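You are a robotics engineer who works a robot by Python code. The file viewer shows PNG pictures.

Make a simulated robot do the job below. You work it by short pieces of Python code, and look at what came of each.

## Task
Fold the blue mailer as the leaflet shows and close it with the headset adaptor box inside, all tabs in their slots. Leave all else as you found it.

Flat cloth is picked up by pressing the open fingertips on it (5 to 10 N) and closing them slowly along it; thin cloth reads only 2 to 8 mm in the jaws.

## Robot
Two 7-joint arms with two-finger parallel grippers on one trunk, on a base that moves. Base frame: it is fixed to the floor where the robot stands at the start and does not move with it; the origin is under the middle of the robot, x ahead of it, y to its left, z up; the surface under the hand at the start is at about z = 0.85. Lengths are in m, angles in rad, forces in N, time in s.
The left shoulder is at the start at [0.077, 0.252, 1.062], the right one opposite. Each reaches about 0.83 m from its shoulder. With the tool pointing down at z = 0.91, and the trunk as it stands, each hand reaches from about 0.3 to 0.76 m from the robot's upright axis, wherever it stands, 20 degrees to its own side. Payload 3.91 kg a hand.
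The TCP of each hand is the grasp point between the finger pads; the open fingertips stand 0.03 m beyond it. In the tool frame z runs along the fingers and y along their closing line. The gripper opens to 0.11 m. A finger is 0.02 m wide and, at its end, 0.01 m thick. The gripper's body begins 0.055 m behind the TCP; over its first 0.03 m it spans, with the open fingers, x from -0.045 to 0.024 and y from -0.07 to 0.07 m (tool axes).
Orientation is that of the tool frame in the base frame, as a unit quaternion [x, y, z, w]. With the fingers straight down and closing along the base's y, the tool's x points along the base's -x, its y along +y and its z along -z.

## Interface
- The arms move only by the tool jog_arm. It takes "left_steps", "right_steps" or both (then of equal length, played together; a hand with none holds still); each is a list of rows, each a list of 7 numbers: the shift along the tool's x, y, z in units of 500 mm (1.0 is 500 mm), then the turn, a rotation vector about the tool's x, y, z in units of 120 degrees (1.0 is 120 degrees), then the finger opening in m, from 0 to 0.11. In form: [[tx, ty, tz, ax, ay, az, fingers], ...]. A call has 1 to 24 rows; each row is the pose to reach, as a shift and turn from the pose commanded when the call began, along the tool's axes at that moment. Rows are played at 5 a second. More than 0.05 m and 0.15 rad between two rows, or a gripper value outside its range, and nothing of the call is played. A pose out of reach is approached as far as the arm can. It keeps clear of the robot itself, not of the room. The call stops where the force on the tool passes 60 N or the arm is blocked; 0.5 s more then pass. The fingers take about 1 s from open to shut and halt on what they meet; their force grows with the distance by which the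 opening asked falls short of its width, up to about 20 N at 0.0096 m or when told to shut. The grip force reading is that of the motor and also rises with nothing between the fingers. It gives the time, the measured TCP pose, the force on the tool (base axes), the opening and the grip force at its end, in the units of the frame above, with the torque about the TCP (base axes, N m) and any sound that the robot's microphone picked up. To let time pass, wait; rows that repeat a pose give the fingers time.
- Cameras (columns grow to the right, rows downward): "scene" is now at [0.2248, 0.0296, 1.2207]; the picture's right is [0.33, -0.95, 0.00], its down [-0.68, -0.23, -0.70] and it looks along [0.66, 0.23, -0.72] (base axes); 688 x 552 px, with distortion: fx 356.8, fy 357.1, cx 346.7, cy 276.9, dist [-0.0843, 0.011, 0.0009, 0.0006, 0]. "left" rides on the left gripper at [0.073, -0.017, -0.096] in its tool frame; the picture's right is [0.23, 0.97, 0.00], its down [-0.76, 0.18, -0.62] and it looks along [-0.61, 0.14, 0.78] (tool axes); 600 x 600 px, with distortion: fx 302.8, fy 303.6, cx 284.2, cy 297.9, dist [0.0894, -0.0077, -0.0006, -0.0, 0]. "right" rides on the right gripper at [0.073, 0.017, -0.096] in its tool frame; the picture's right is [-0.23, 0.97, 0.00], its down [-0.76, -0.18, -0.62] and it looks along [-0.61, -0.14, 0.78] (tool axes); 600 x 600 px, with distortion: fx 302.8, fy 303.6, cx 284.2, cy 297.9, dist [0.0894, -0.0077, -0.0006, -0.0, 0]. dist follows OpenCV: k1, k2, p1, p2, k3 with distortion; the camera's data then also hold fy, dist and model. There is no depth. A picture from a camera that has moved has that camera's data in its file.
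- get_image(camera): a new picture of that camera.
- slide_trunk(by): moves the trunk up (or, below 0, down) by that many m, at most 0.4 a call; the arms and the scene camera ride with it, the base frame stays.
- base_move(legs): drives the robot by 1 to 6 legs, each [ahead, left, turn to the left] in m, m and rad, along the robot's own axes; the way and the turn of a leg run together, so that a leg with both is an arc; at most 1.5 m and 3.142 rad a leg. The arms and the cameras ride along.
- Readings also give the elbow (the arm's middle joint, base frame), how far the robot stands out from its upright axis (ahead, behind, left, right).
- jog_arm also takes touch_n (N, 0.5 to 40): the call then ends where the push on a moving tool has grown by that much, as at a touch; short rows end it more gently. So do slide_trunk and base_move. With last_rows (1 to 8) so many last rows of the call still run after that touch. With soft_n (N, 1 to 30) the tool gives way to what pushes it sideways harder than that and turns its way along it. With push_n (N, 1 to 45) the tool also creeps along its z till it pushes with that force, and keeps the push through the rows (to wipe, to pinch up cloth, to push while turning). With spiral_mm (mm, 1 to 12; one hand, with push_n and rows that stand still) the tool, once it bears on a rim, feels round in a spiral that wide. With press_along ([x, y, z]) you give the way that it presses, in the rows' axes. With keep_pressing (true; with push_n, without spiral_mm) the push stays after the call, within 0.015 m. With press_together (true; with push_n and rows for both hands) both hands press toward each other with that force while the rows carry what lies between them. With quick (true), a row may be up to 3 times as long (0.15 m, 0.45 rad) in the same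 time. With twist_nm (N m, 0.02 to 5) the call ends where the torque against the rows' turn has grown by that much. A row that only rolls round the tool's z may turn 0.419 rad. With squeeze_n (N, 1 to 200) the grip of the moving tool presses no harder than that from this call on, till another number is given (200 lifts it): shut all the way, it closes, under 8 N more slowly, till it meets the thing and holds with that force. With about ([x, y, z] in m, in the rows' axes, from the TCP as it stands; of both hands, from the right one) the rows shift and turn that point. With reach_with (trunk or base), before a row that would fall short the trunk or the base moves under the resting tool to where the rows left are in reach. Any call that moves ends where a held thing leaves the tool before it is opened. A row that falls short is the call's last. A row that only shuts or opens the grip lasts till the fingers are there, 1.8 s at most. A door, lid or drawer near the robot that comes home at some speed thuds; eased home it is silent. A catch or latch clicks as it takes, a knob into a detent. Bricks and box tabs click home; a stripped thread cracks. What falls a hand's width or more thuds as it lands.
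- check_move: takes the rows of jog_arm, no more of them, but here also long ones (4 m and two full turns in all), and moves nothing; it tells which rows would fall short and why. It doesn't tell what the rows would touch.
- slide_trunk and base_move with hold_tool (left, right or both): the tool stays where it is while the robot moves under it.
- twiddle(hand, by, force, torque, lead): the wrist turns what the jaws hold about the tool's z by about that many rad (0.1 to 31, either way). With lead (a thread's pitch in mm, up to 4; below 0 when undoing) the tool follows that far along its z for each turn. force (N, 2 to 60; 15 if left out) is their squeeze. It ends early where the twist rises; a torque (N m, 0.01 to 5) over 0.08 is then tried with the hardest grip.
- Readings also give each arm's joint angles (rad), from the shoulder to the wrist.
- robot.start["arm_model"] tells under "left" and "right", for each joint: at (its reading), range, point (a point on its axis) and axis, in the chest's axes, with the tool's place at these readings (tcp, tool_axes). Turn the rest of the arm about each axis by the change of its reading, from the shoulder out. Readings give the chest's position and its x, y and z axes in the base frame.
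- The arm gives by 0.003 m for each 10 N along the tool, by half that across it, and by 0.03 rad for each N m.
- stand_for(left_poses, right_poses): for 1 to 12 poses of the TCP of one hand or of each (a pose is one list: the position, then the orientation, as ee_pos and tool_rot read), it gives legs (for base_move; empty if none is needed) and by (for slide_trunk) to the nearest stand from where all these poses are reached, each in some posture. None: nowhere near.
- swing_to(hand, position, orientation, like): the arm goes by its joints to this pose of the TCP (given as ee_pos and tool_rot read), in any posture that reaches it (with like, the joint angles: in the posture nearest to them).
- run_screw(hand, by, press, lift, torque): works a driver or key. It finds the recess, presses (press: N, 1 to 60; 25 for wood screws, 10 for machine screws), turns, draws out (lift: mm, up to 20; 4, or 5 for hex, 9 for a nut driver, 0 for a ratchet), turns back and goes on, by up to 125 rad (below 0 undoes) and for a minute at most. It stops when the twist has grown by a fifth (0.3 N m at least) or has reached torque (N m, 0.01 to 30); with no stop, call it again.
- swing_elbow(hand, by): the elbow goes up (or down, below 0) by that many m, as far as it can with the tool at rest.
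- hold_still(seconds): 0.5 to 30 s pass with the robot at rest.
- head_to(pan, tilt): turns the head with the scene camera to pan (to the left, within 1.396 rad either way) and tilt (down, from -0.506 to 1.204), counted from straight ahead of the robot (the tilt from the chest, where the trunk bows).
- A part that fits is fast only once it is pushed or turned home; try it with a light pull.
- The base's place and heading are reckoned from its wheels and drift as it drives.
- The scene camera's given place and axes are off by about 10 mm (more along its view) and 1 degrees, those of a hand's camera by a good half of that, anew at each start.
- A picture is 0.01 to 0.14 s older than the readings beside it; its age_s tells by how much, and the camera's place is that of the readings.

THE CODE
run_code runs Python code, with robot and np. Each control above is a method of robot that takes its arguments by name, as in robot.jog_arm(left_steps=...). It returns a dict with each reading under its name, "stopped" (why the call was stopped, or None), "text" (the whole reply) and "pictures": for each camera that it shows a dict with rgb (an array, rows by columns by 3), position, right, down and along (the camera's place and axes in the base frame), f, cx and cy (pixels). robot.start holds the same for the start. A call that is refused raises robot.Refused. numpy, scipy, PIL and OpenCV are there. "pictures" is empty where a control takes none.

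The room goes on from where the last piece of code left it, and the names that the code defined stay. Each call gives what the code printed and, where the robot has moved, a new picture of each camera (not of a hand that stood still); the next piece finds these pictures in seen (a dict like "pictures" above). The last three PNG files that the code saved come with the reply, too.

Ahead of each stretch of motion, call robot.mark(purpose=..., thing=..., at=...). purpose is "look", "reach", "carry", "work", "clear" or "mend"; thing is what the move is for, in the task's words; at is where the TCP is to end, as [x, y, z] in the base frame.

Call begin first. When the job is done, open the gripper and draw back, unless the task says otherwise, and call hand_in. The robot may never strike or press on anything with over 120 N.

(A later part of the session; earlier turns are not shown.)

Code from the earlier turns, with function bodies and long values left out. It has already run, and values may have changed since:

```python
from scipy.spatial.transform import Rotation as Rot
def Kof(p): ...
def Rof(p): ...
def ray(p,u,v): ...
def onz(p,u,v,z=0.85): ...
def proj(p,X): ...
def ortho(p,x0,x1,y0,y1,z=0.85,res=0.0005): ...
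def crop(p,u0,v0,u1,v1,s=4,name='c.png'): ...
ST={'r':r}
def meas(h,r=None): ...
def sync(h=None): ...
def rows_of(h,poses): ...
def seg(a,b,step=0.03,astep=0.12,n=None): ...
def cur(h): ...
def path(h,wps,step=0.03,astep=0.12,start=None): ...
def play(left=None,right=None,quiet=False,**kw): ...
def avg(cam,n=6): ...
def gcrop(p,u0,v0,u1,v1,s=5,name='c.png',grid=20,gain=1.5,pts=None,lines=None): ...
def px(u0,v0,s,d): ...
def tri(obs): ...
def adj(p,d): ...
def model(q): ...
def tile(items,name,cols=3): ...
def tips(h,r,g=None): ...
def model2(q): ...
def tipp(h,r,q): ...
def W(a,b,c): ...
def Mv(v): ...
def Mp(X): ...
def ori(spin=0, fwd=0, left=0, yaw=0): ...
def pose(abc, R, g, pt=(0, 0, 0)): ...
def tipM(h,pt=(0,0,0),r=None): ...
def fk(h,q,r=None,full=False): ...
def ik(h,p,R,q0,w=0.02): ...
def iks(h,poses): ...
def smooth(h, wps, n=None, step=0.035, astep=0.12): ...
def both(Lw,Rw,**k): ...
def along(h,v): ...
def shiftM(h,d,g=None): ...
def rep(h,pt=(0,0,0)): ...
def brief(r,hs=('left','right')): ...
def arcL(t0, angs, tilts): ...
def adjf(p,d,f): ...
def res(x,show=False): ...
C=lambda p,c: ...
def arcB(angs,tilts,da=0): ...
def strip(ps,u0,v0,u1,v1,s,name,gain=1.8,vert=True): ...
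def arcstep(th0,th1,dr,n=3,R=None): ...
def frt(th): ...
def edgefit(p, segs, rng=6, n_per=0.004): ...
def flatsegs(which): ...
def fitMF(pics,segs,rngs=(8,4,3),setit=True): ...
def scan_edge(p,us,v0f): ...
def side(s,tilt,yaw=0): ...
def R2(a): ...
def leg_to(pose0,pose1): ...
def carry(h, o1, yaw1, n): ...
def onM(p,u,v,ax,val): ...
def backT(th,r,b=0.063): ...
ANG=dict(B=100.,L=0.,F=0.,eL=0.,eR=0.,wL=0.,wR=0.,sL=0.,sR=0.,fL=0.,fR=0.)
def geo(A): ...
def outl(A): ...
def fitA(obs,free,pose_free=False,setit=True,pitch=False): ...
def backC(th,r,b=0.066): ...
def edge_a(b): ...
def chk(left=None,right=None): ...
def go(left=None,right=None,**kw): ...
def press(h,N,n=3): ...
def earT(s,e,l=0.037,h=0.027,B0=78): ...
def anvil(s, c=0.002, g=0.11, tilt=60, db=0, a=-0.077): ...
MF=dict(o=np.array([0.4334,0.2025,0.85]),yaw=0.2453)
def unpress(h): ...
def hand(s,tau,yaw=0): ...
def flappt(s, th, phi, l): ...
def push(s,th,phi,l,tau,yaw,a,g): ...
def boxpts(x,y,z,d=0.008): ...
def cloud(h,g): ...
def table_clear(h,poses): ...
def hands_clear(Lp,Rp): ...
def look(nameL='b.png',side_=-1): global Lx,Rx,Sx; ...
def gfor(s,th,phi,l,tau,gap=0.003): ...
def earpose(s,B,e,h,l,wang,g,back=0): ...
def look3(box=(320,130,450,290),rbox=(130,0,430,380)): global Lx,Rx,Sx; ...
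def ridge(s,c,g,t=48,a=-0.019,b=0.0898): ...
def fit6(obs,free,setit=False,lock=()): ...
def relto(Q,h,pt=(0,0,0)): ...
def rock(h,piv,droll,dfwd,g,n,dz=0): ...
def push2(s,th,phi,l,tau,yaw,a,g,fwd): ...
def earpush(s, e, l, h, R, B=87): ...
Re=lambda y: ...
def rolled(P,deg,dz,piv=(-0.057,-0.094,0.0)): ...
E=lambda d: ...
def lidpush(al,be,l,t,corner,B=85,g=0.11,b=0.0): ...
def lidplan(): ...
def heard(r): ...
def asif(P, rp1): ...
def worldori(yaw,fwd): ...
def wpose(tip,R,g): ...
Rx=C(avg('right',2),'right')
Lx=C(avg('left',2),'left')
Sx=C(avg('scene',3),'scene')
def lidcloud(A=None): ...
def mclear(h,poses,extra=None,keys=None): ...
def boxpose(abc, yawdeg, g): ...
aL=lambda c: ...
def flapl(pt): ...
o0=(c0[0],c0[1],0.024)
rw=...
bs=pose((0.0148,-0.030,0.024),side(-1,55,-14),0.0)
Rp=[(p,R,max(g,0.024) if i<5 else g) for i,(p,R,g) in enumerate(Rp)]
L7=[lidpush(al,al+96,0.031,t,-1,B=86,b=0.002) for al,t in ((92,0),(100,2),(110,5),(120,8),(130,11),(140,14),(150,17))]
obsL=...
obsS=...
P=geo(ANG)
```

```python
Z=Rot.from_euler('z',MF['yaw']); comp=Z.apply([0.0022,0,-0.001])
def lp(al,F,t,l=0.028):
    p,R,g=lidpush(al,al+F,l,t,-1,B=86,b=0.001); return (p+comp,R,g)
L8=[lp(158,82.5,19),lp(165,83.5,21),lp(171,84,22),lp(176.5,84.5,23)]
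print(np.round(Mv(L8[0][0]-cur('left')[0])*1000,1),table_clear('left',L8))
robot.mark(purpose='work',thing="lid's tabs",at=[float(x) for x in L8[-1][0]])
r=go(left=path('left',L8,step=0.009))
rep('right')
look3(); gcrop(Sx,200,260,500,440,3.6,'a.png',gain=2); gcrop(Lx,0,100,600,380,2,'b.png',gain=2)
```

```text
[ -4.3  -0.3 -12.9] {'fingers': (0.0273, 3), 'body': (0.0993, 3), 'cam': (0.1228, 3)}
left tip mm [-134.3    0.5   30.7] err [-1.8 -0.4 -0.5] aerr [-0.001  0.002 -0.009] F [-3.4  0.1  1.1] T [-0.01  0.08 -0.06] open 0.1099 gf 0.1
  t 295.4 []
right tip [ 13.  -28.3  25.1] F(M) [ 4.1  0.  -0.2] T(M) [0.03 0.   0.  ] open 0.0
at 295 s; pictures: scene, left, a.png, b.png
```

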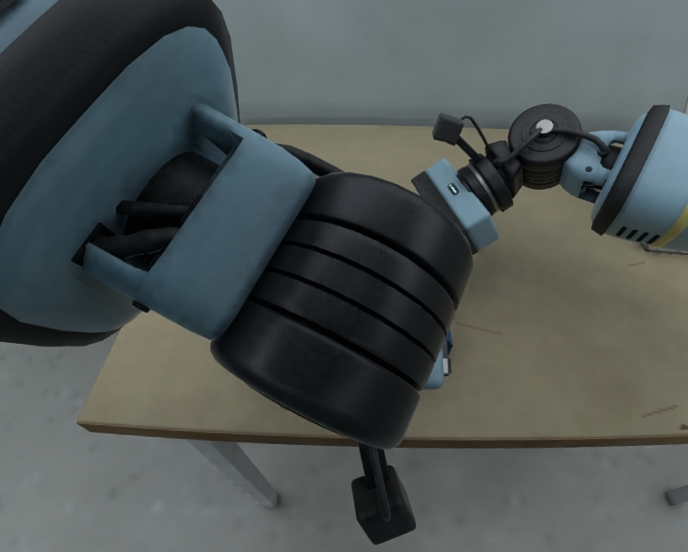

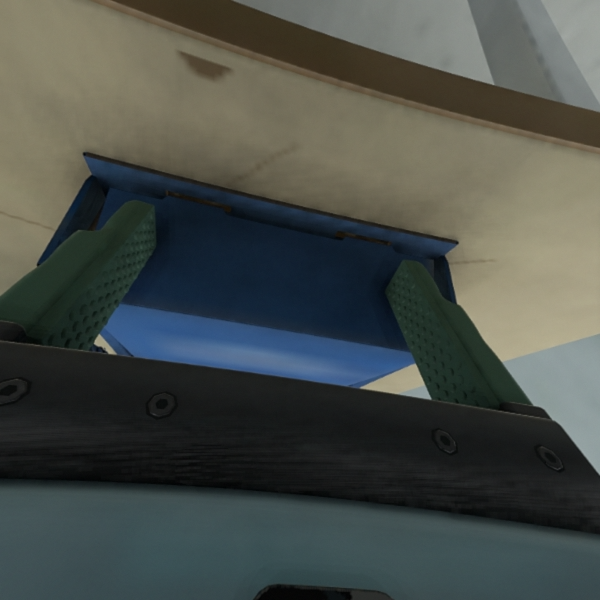

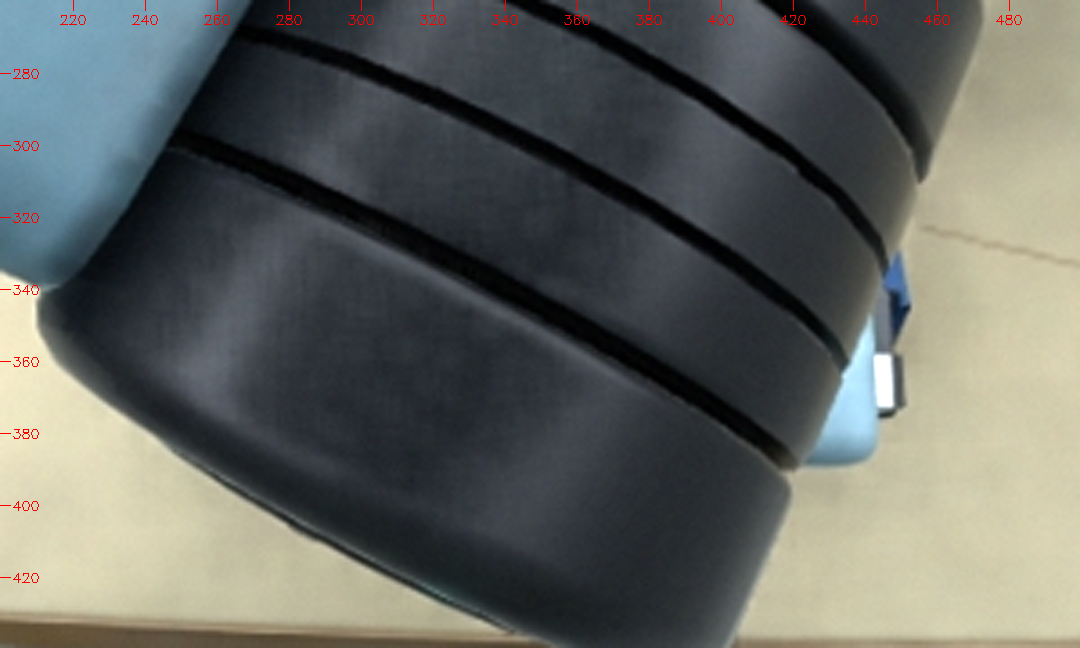

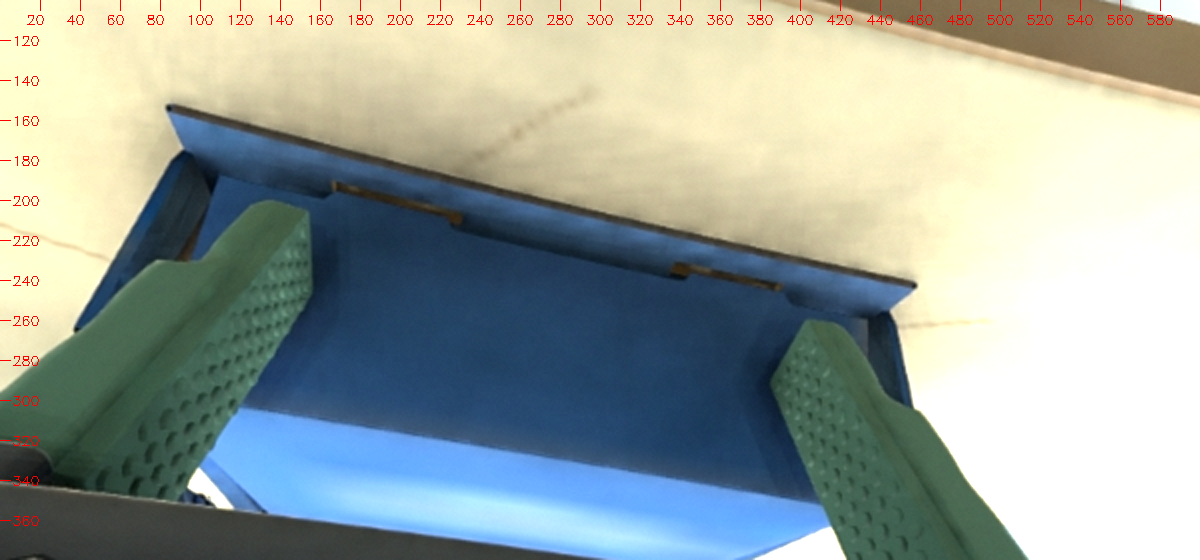

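```python
Lx=C(avg('left',4),'left')
gcrop(Lx,70,140,270,260,6,'a.png',gain=3,grid=10); gcrop(Lx,300,210,480,300,6,'b.png',gain=3,grid=10)
ANG.update(L=90,F=85)
obsL={'R_bN':(85,153.5),'L_bN':(457,242.3),'R_fso':(167.3,193.5),'R_fsi':(230,209),'L_fsi':(336.5,234),'L_fso':(390,244),'R_lF':(108.7,188),'L_lF':(432.5,259.5)}
Q=fit6([(Lx,obsL)],['L','F'],lock=(2,4,5),setit=False)
print({k:np.round(Mp(Q[k])*1000,1) for k in ('L_lc','L_lF','L_to','L_fso','R_fso','R_lF')})
```

```text
{'L': 91.4, 'F': 79.4, 'da': 2.1, 'db': -0.0, 'dc': -0.0, 'yaw': -1.3, 'pitch': -0.0, 'roll': -0.0} res [-1.9  1.4  0.3  1.5 -0.4 -0.3  1.1 -0.5 -0.7 -1.7 -0.8 -0.2  1.2 -0.2  0.8  0.6]
{'L_lc': array([-115.7,   84. ,   61.2]), 'L_lF': array([-126.9,   84.2,   13.5]), 'L_to': array([-128.1,   60.9,   10.5]), 'L_fso': array([-120.7,   63.5,    2.5]), 'R_fso': array([-123.3,  -58.1,    2.5]), 'R_lF': array([-130.5,  -78.5,   13.5])}
at 295 s; pictures: a.png, b.png
```

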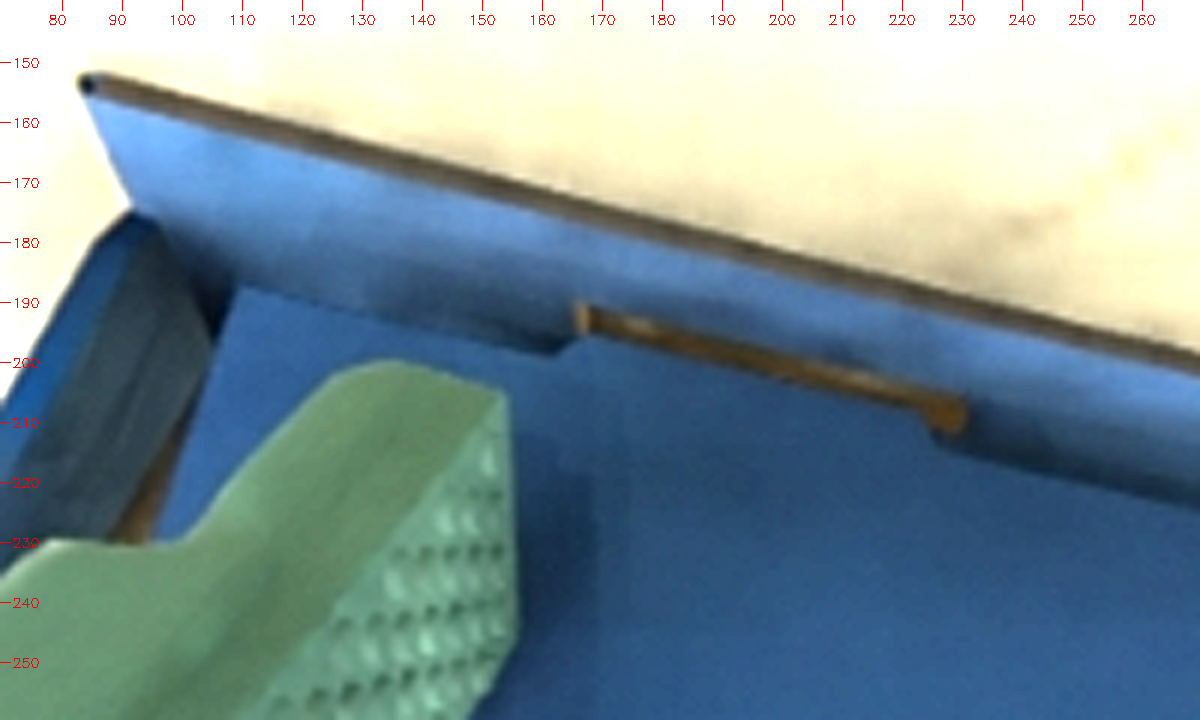

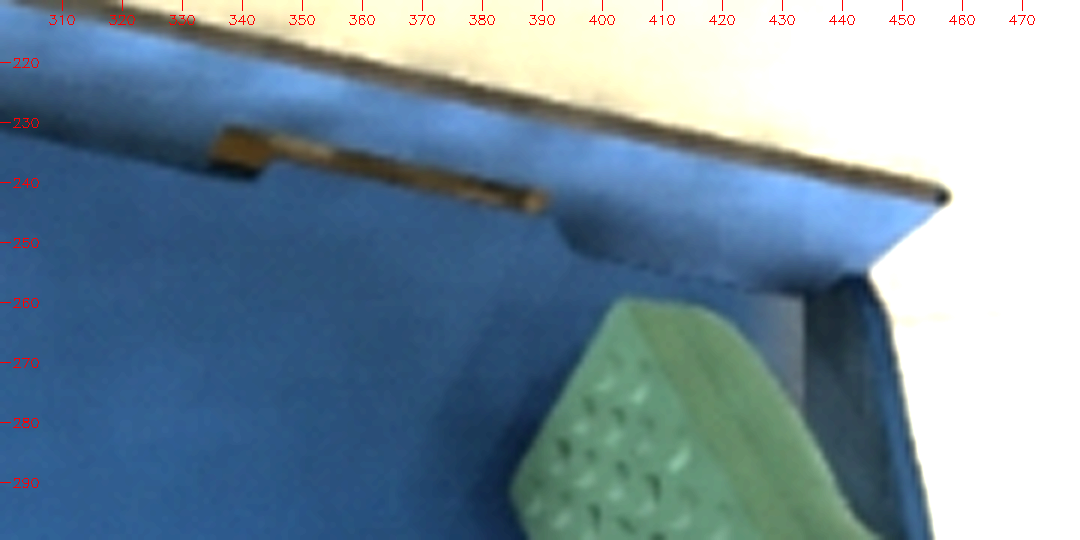

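```python
Z=Rot.from_euler('z',MF['yaw']); c0=cur('left'); Dy=Rot.from_euler('z',-1.0,degrees=True)
w1=(c0[0]+Z.apply([0.003,0,-0.009]),Dy*c0[1],0.11); w2=(c0[0]+Z.apply([0.0075,0,-0.015]),Dy*c0[1],0.11)
r=go(left=seg(c0,w1,n=3)+seg(w1,w2,n=4))
rep('right')
Lx=C(avg('left',4),'left'); Rx=C(avg('right',2),'right')
gcrop(Lx,50,140,270,270,5,'a.png',gain=3,grid=10); gcrop(Lx,300,210,490,310,6,'b.png',gain=3,grid=10)
```

```text
left tip mm [-129.9    0.2   15. ] err [-4.7 -0.4 -1. ] aerr [-0.002  0.013 -0.011] F [-8.8  0.2  0.7] T [-0.03  0.17 -0.19] open 0.1099 gf 0.2
  t 297.2 ['heard: click, click']
right tip [ 14.7 -28.6  24.7] F(M) [ 8.  -1.  -0.4] T(M) [ 0.02 -0.03 -0.1 ] open 0.0
at 297 s; pictures: scene, left, a.png, b.png
```

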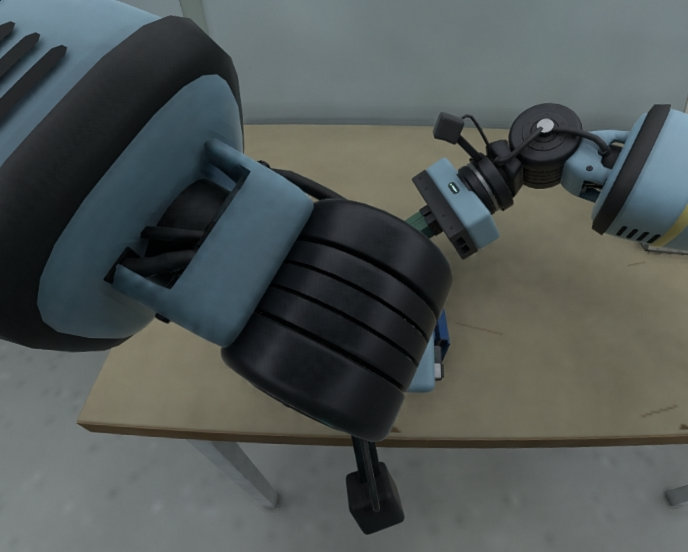

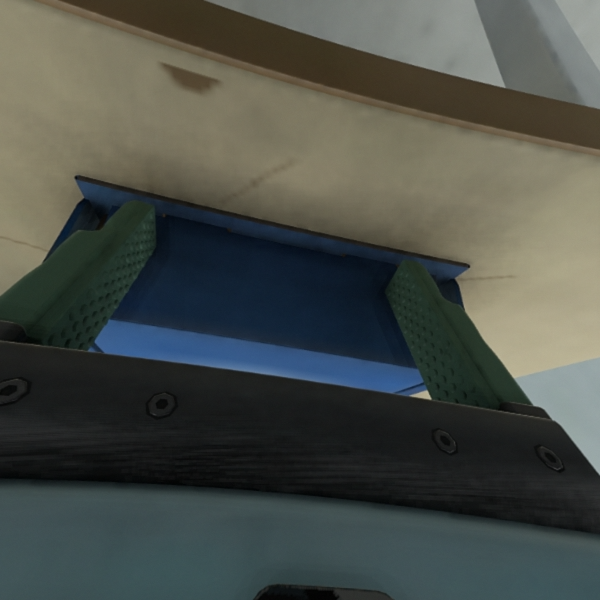

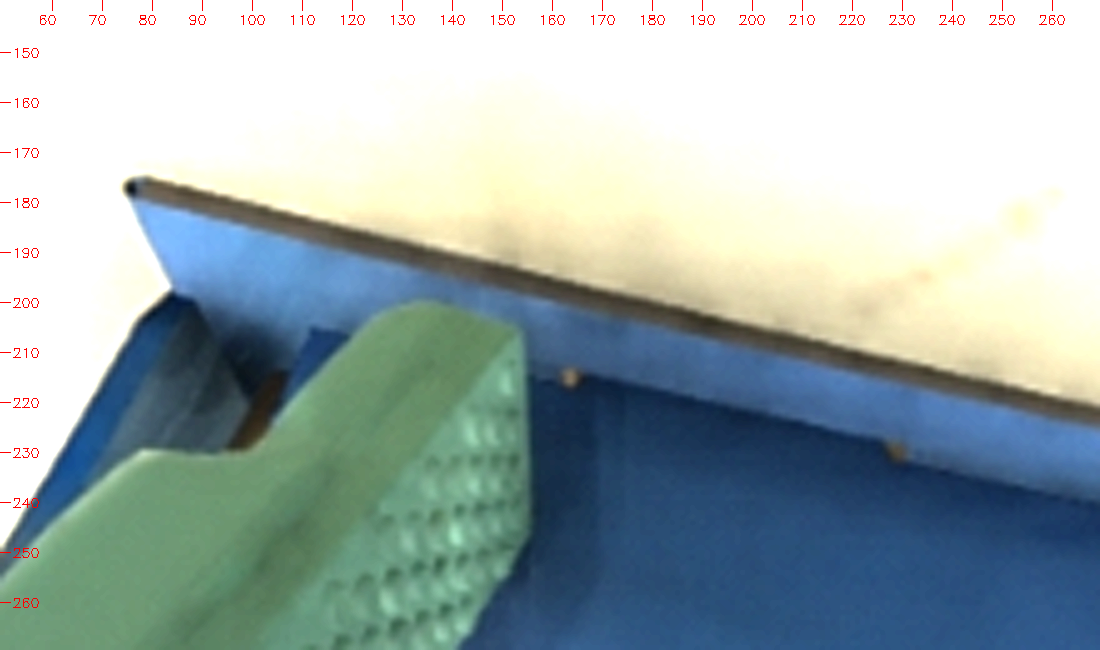

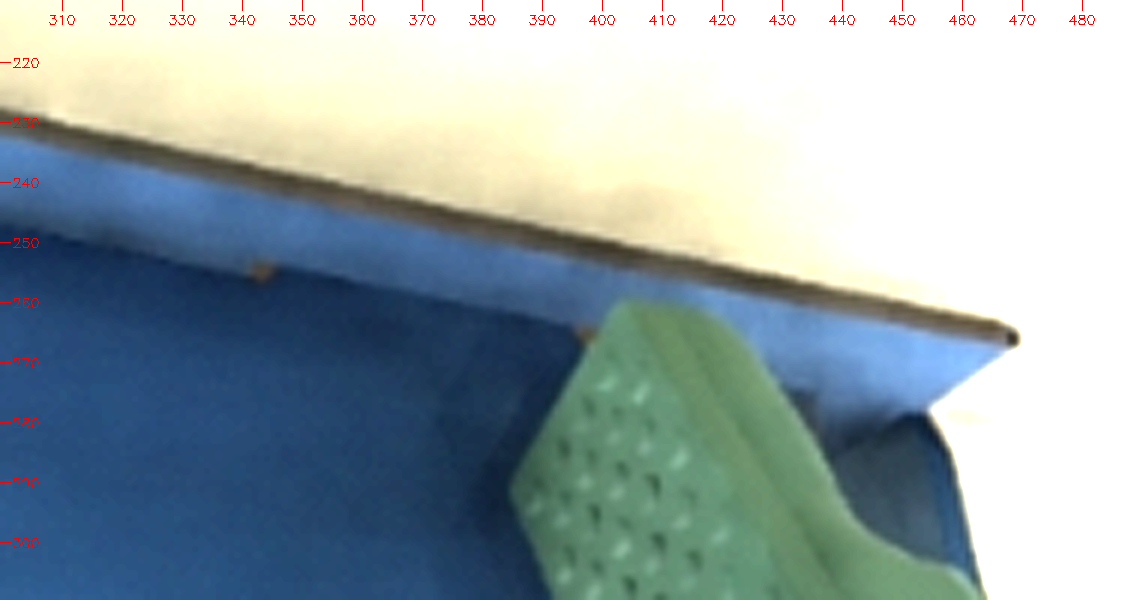

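```python
tgt=shiftM('left',(-0.022,0,-0.0005))
robot.mark(purpose='clear',thing="lid's front flap",at=[float(x) for x in tgt[0]])
c0=cur('left'); m=shiftM('left',(-0.009,0,-0.0005))
r=go(left=seg(c0,m,n=3)+seg(m,tgt,n=2))
rep('right')
Lx=C(avg('left',4),'left'); Rx=C(avg('right',2),'right')
gcrop(Lx,50,160,500,380,2.6,'a.png',gain=2.6); gcrop(Lx,150,200,420,290,4.4,'b.png',gain=3.2,grid=10); gcrop(Rx,0,0,400,380,2.6,'c.png',gain=1.6)
```

```text
left tip mm [-148.6    0.9   15. ] err [-1.7  0.2 -0.7] aerr [-0.004  0.001  0.002] F [-0.4 -0.7  0.8] T [-0.03 -0.02 -0.02] open 0.1099 gf 0.1
  t 298.6 []
right tip [ 13.2 -29.3  24.2] F(M) [ 0.2  0.8 -0.1] T(M) [-0.01  0.01  0.01] open 0.0
at 299 s; pictures: scene, left, a.png, b.png, c.png
```

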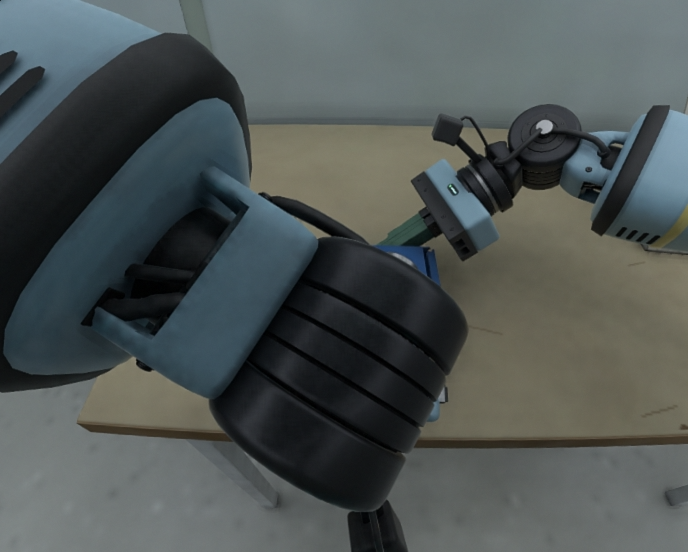

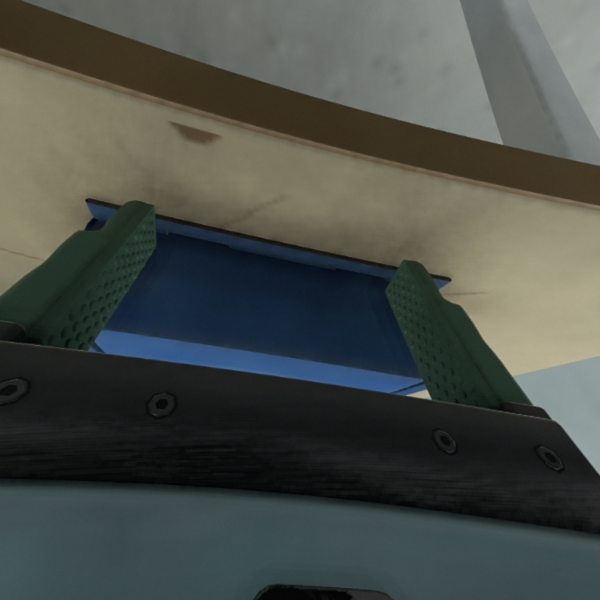

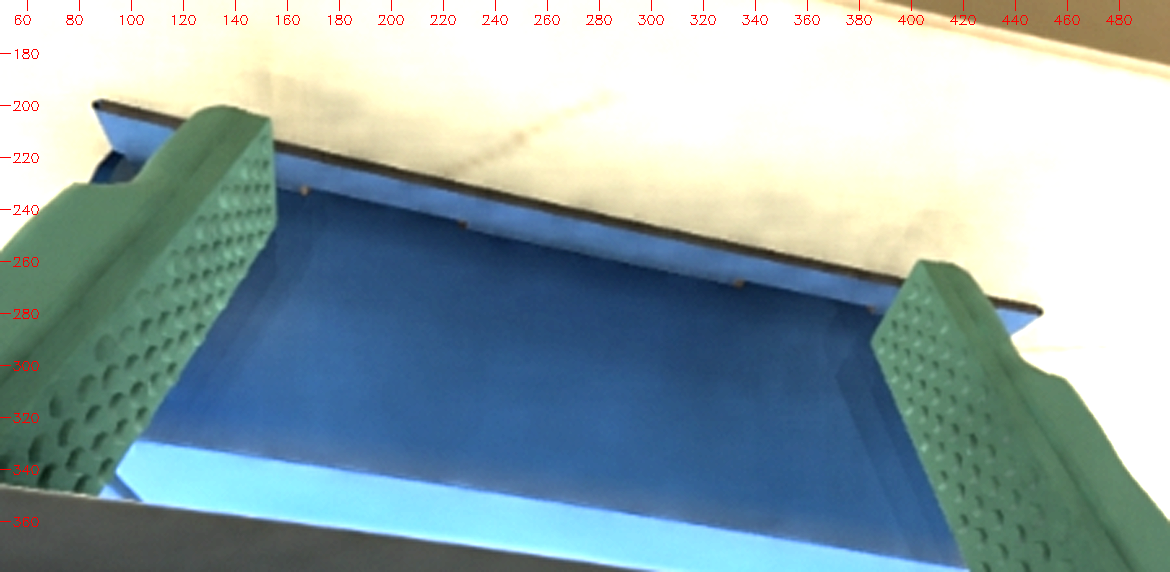

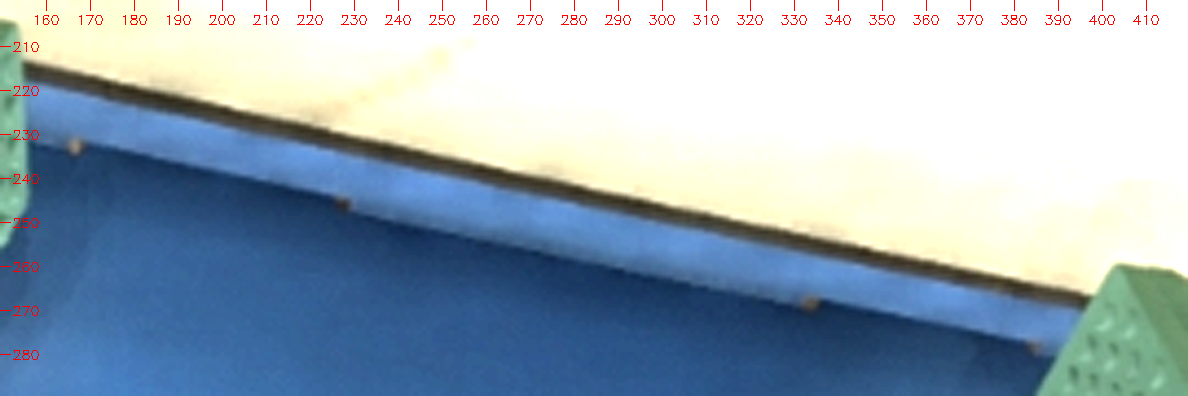

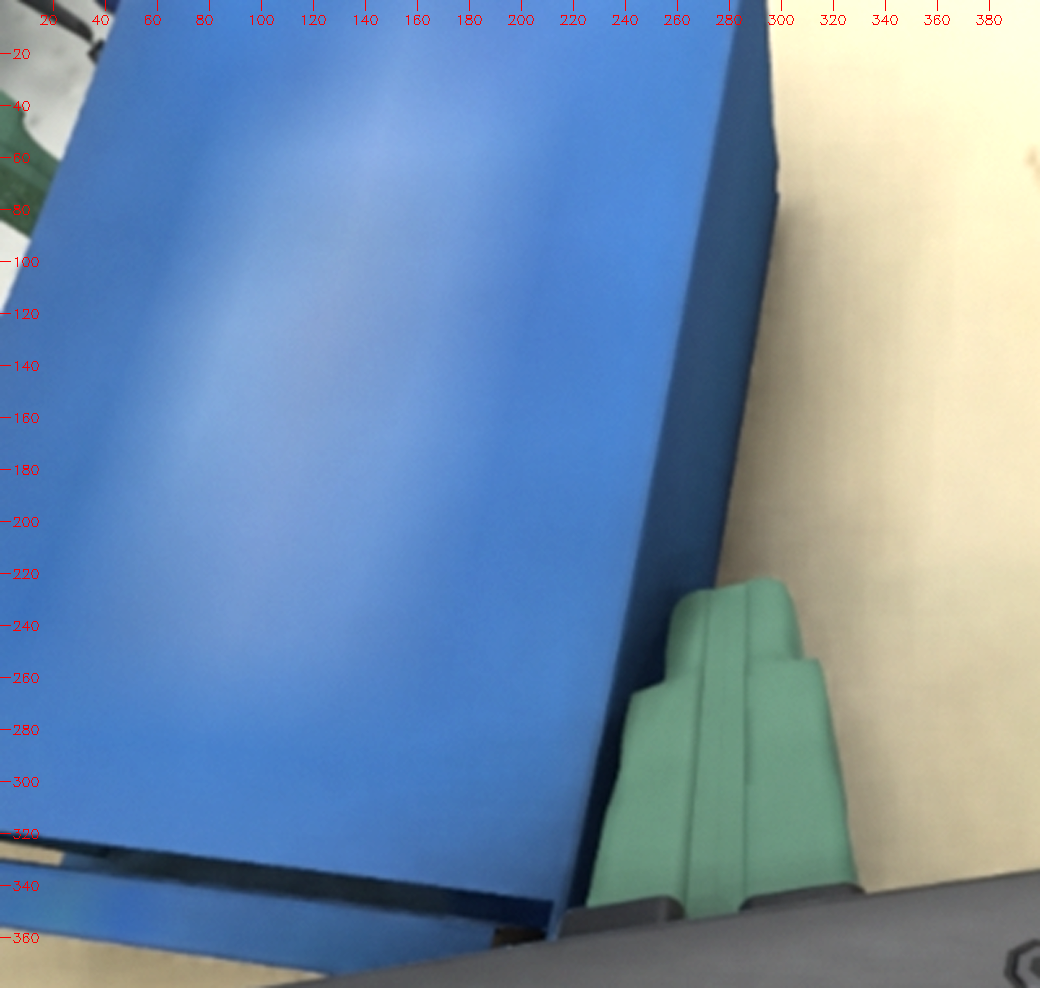

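```python
A0=C(avg('left',6),'left')
r=robot.hold_still(seconds=6); ST['r']=r; print(heard(r))
A1=C(avg('left',6),'left')
def edge_v(p,u0,u1,v0,v1):
    im=p['rgb'].astype(float)[:,:,2]; out=[]
    for u in range(u0,u1):
        col=im[v0:v1,u]; g=np.abs(np.diff(col)); k=g.argmax(); w=g[max(k-2,0):k+3]; out.append(v0+0.5+(np.arange(max(k-2,0),max(k-2,0)+len(w))*w).sum()/w.sum())
    return np.mean(out)
for p in (A0,A1): print('crease',round(edge_v(p,240,280,335,358),2),'flap bottom',round(edge_v(p,270,280,251,266),2),'tab/slot edge',round(edge_v(p,190,200,232,246),2))
gcrop(A1,150,205,260,265,10,'a.png',gain=3.2,grid=10)
```

```text
[]
crease 352.26 flap bottom 256.92 tab/slot edge 237.33
crease 352.45 flap bottom 257.39 tab/slot edge 237.6
at 305 s; pictures: scene, a.png
```

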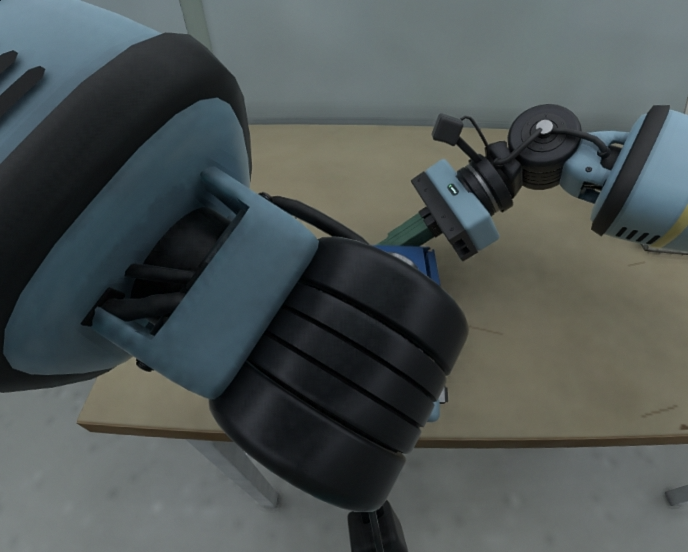

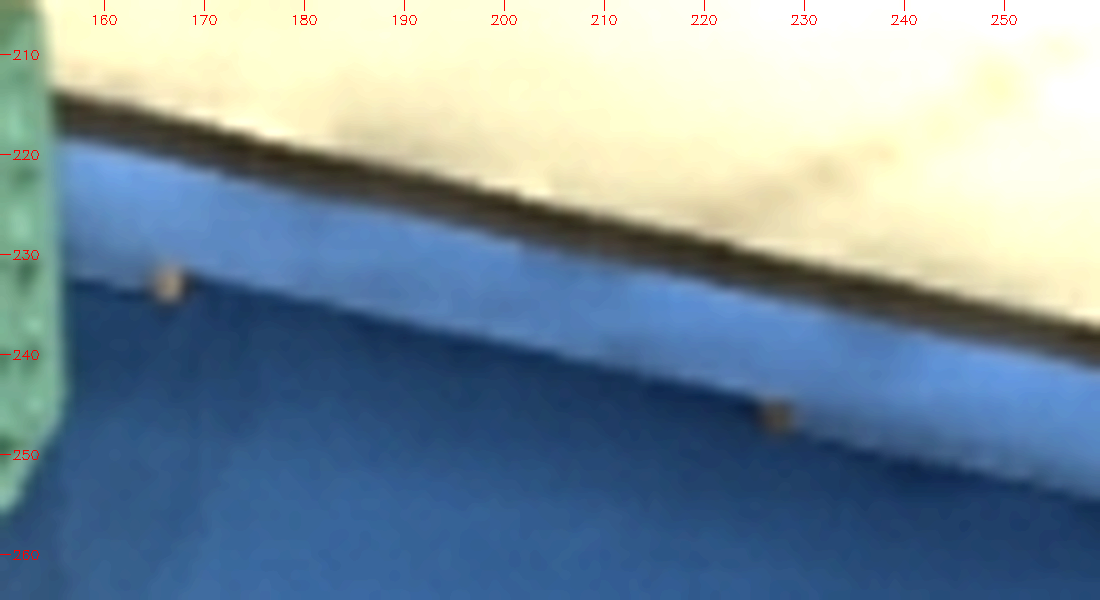

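```python
Z=Rot.from_euler('z',MF['yaw'])
Rt=ori(0,15,0,-1)
top=pose((-0.108,0.001,0.064),Rt,0.11); home=pose((-0.108,0.001,0.0535),Rt,0.11)
lw=[pose((-0.147,0.001,0.066),ori(0,20,0,-1),0.11),pose((-0.118,0.001,0.074),Rt,0.11),top]
c0=cur('right')
rw=[(c0[0]+Z.apply([0.012,-0.015,0.015]),c0[1],0.0),pose((0.035,-0.115,0.10),side(-1,52,-10),0.03),pose((-0.03,-0.20,0.16),side(-1,35,0),0.08)]
B_=both(lw,rw,step=0.025)
print(len(B_['left']),mclear('right',B_['right']),mclear('left',B_['left']),hands_clear(B_['left'],B_['right']).min())
robot.mark(purpose='work',thing="mailer's lid",at=[float(x) for x in home[0]])
r=go(left=B_['left']+seg(top,home,n=3)+[home],right=B_['right'])
Lx=C(avg('left',4),'left'); Rx=C(avg('right',2),'right')
gcrop(Lx,0,60,600,380,2,'a.png',gain=2.4); gcrop(Rx,0,0,600,380,2,'c.png',gain=1.6)
```

```text
12 [0.005 0.009 0.01  0.013 0.029 0.05  0.068 0.087 0.104 0.119 0.133 0.146] [0.011 0.012 0.013 0.015 0.016 0.017 0.013 0.009 0.009 0.009 0.003 0.001] 0.117
left tip mm [-108.7    1.    59.2] err [-0.8  0.   5.7] aerr [-0.001 -0.003 -0.002] F [ 0.8  1.6 10.4] T [0.08 0.   0.02] open 0.1099 gf 0.1
right tip mm [ -29.6 -199.6  158.8] err [ 0.5  0.4 -1.2] aerr [0.001 0.    0.003] F [ 0.7  0.5 -0.7] T [-0.01  0.   -0.02] open 0.0797 gf 0.0
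  t 307.8 []
at 308 s; pictures: scene, right, left, a.png, c.png
```

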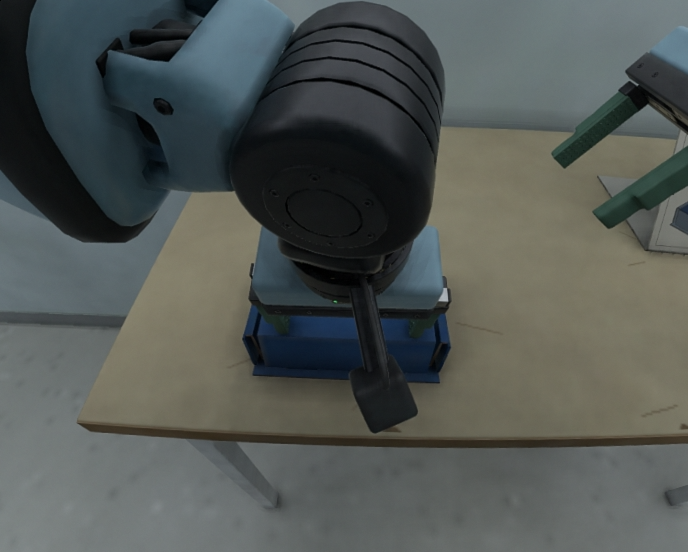

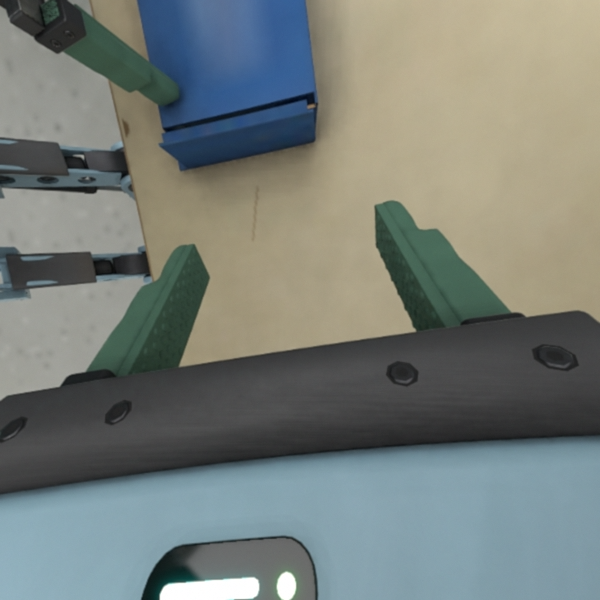

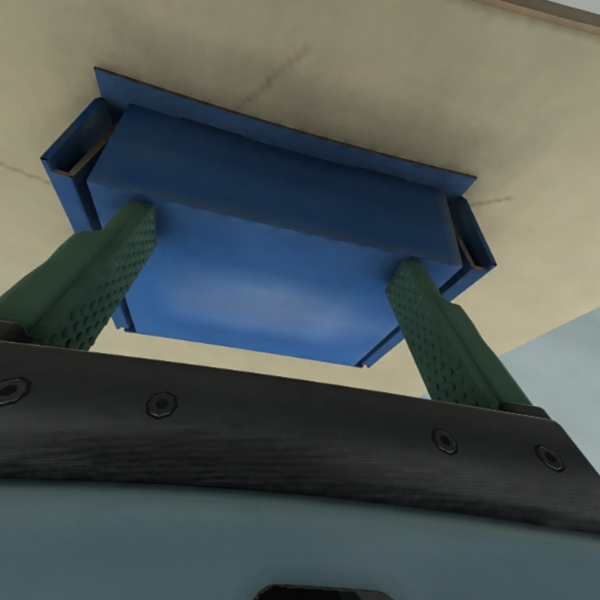

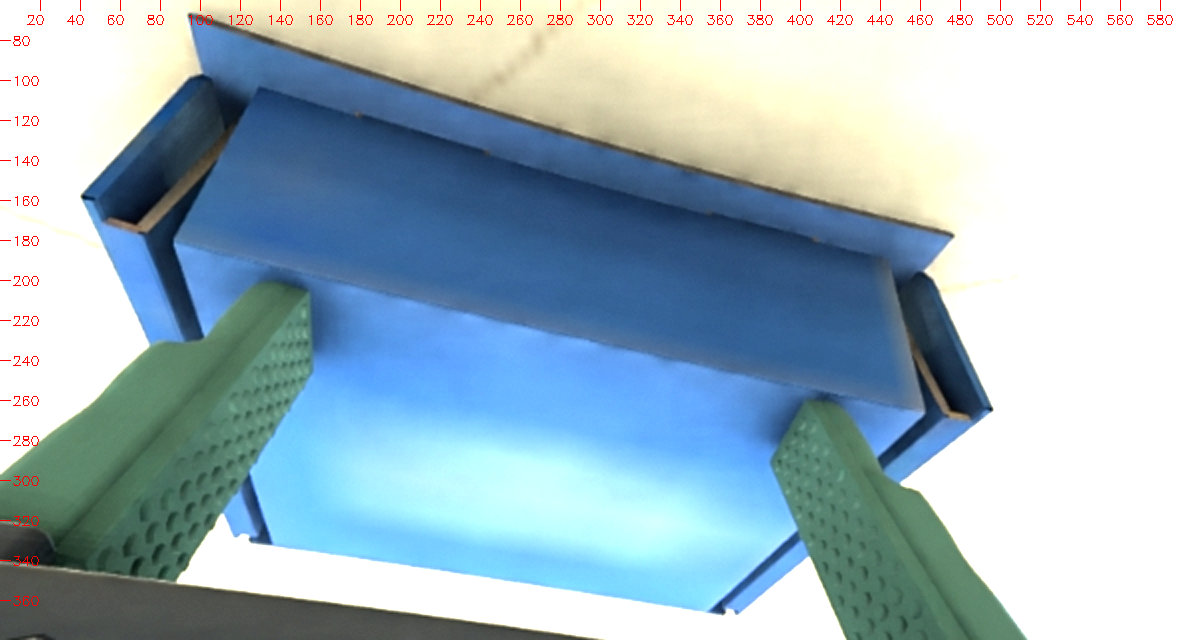

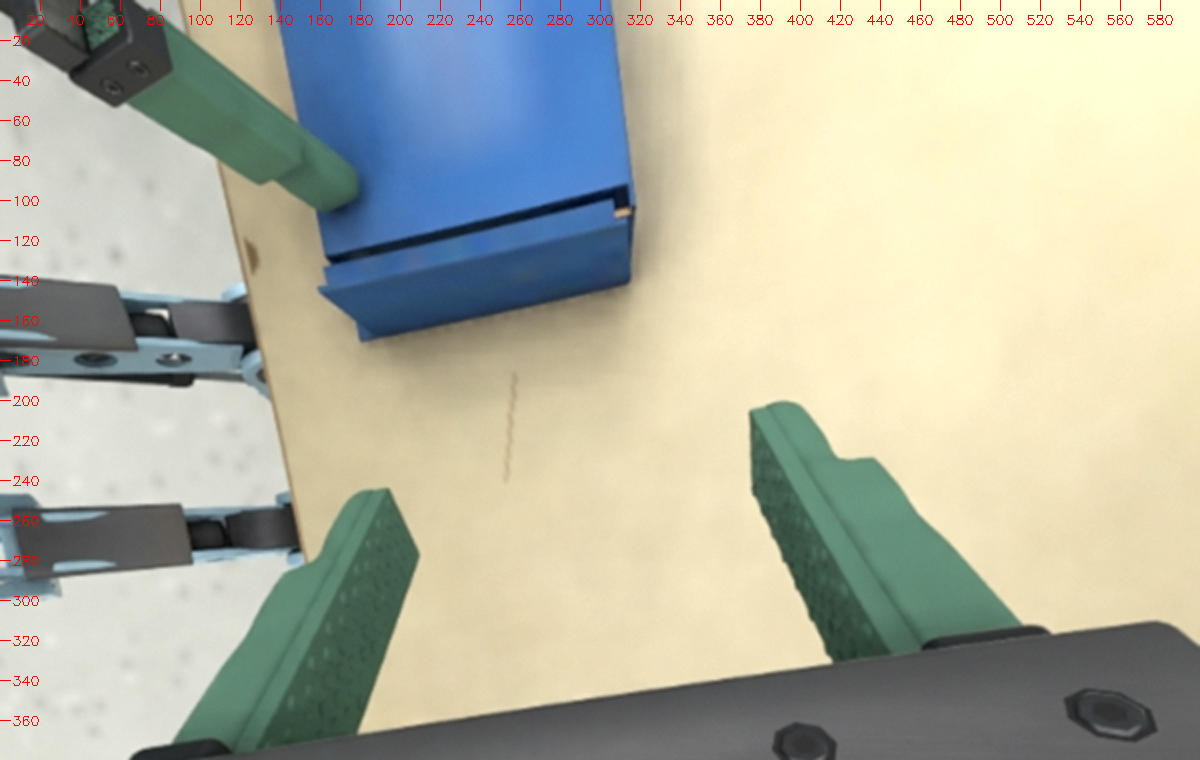

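```python
lw=[pose((-0.110,0.003,0.085),Rt,0.11),pose((-0.11,0.08,0.135),ori(0,12),0.11),pose((-0.10,0.21,0.17),ori(0,10),0.11)]
robot.mark(purpose='clear',thing="blue mailer",at=[float(x) for x in lw[-1][0]])
r=go(left=smooth('left',lw,step=0.028))
Sx=C(avg('scene',6),'scene'); Lx=C(avg('left',3),'left')
gcrop(Sx,225,225,470,400,5,'a.png',gain=2.2); gcrop(Lx,0,0,330,330,3,'b.png',gain=1.8)
S0=Sx
```

```text
left tip mm [-100.6  210.7  170.5] err [-0.6  0.7  0.5] aerr [-0.002 -0.001 -0.005] F [0.  0.5 0.7] T [-0.02  0.   -0.01] open 0.1102 gf 0.1
  t 310.7 []
at 311 s; pictures: scene, left, a.png, b.png
```

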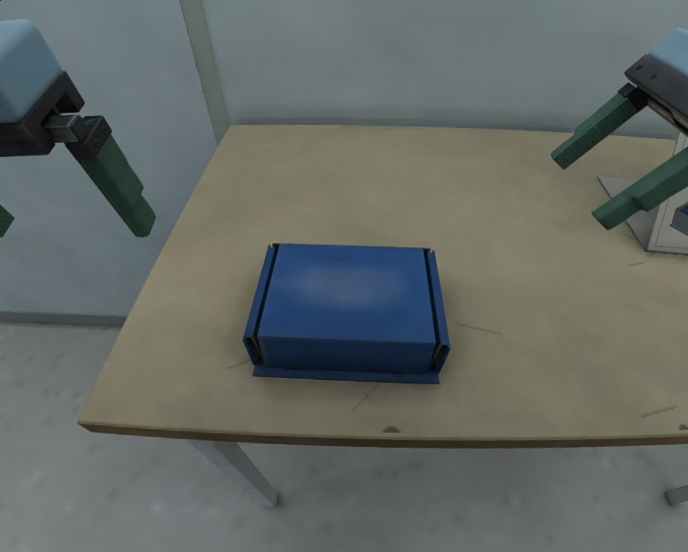

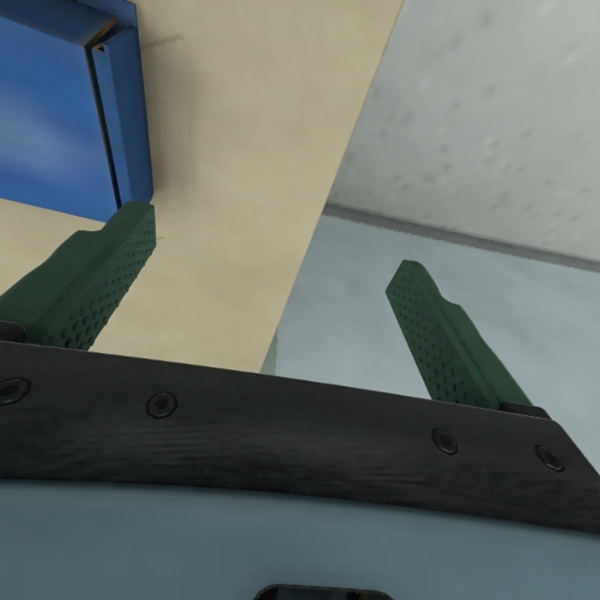

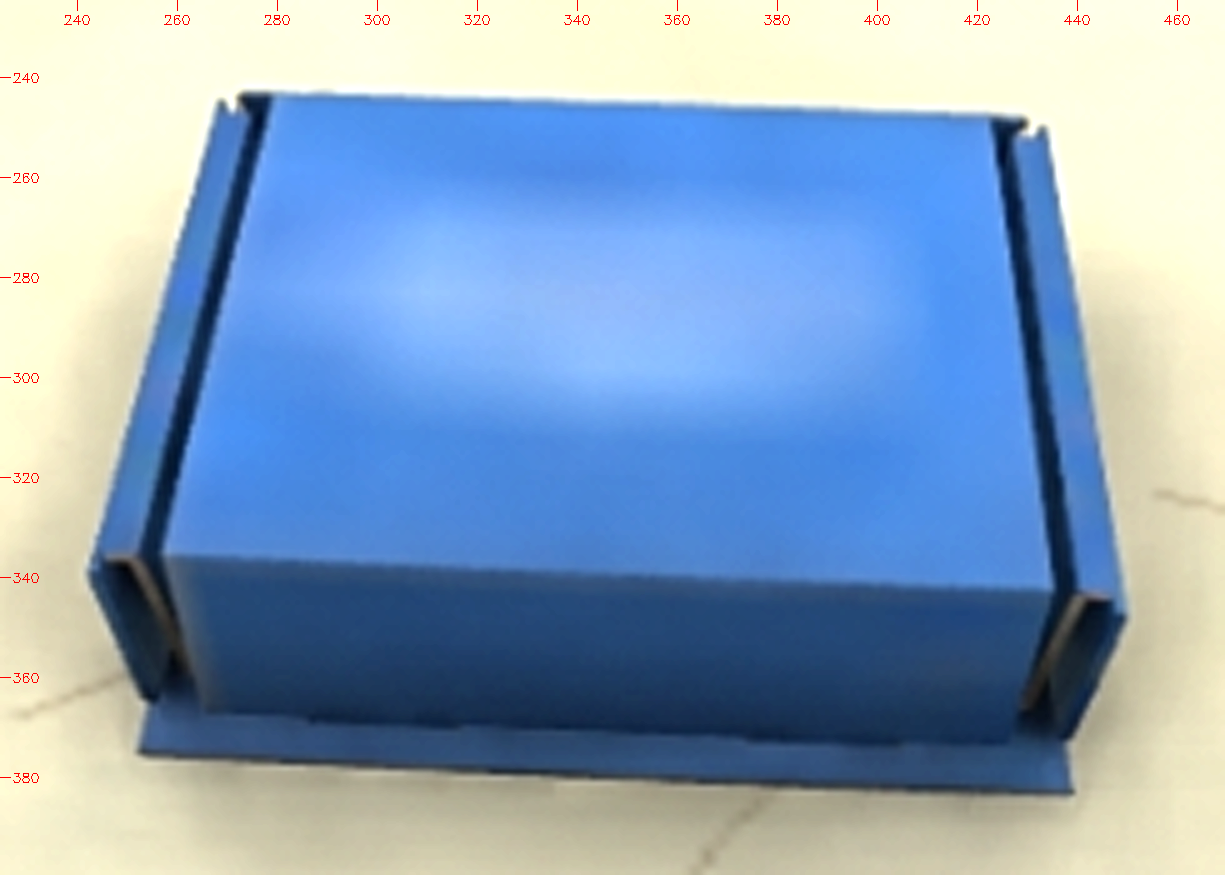

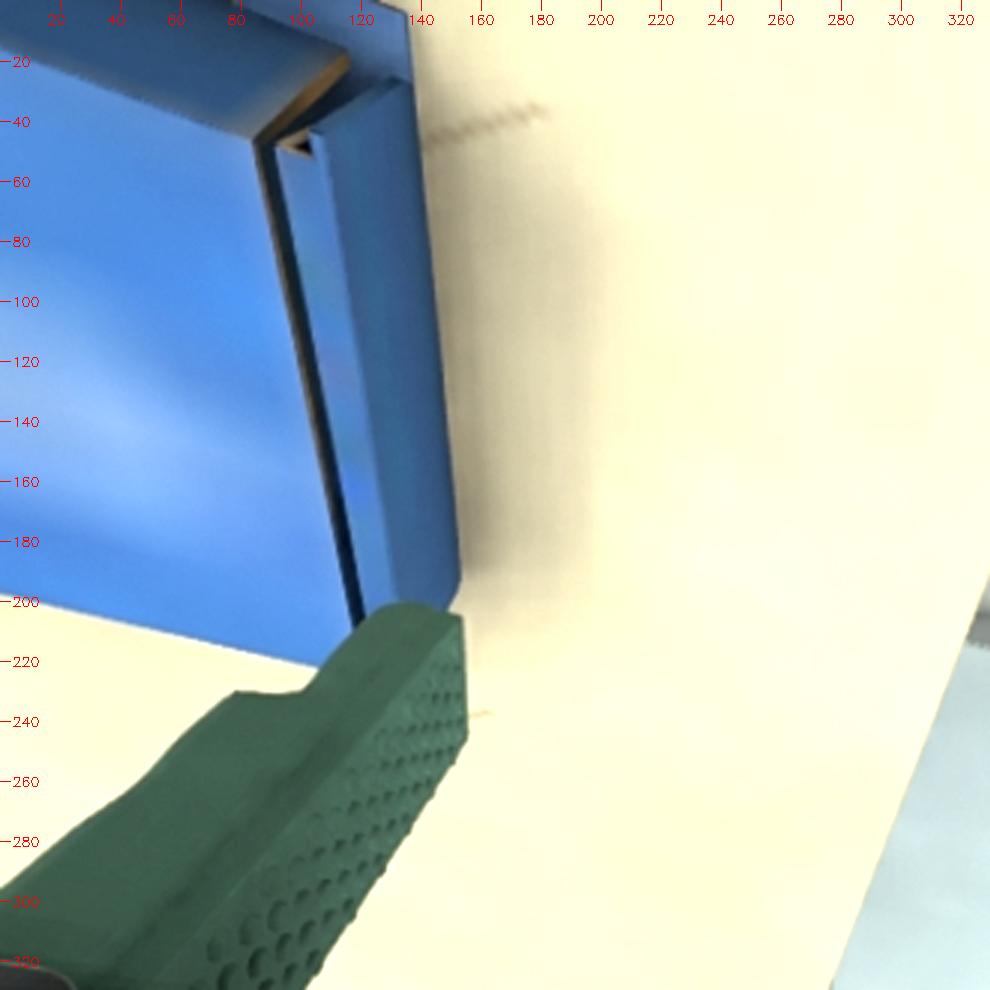

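```python
r=robot.hold_still(seconds=8); ST['r']=r; print(heard(r))
S1=C(avg('scene',6),'scene')
for p in (S0,S1): print('front crease',round(edge_v(p,330,360,333,346),2),'lip',round(edge_v(p,330,360,376,386),2),'back edge',round(edge_v(p,330,360,238,252),2))
d=np.abs(S1['rgb'].astype(float)-S0['rgb'].astype(float)).mean(2)[235:390,235:460]; print(d.mean().round(2),np.percentile(d,99.5).round(1))
gcrop(S1,225,225,470,400,5,'a.png',gain=2.2)
```

```text
[]
front crease 339.24 lip 379.91 back edge 244.72
front crease 339.21 lip 379.91 back edge 245.05
1.04 7.3
at 319 s; pictures: scene, a.png
```

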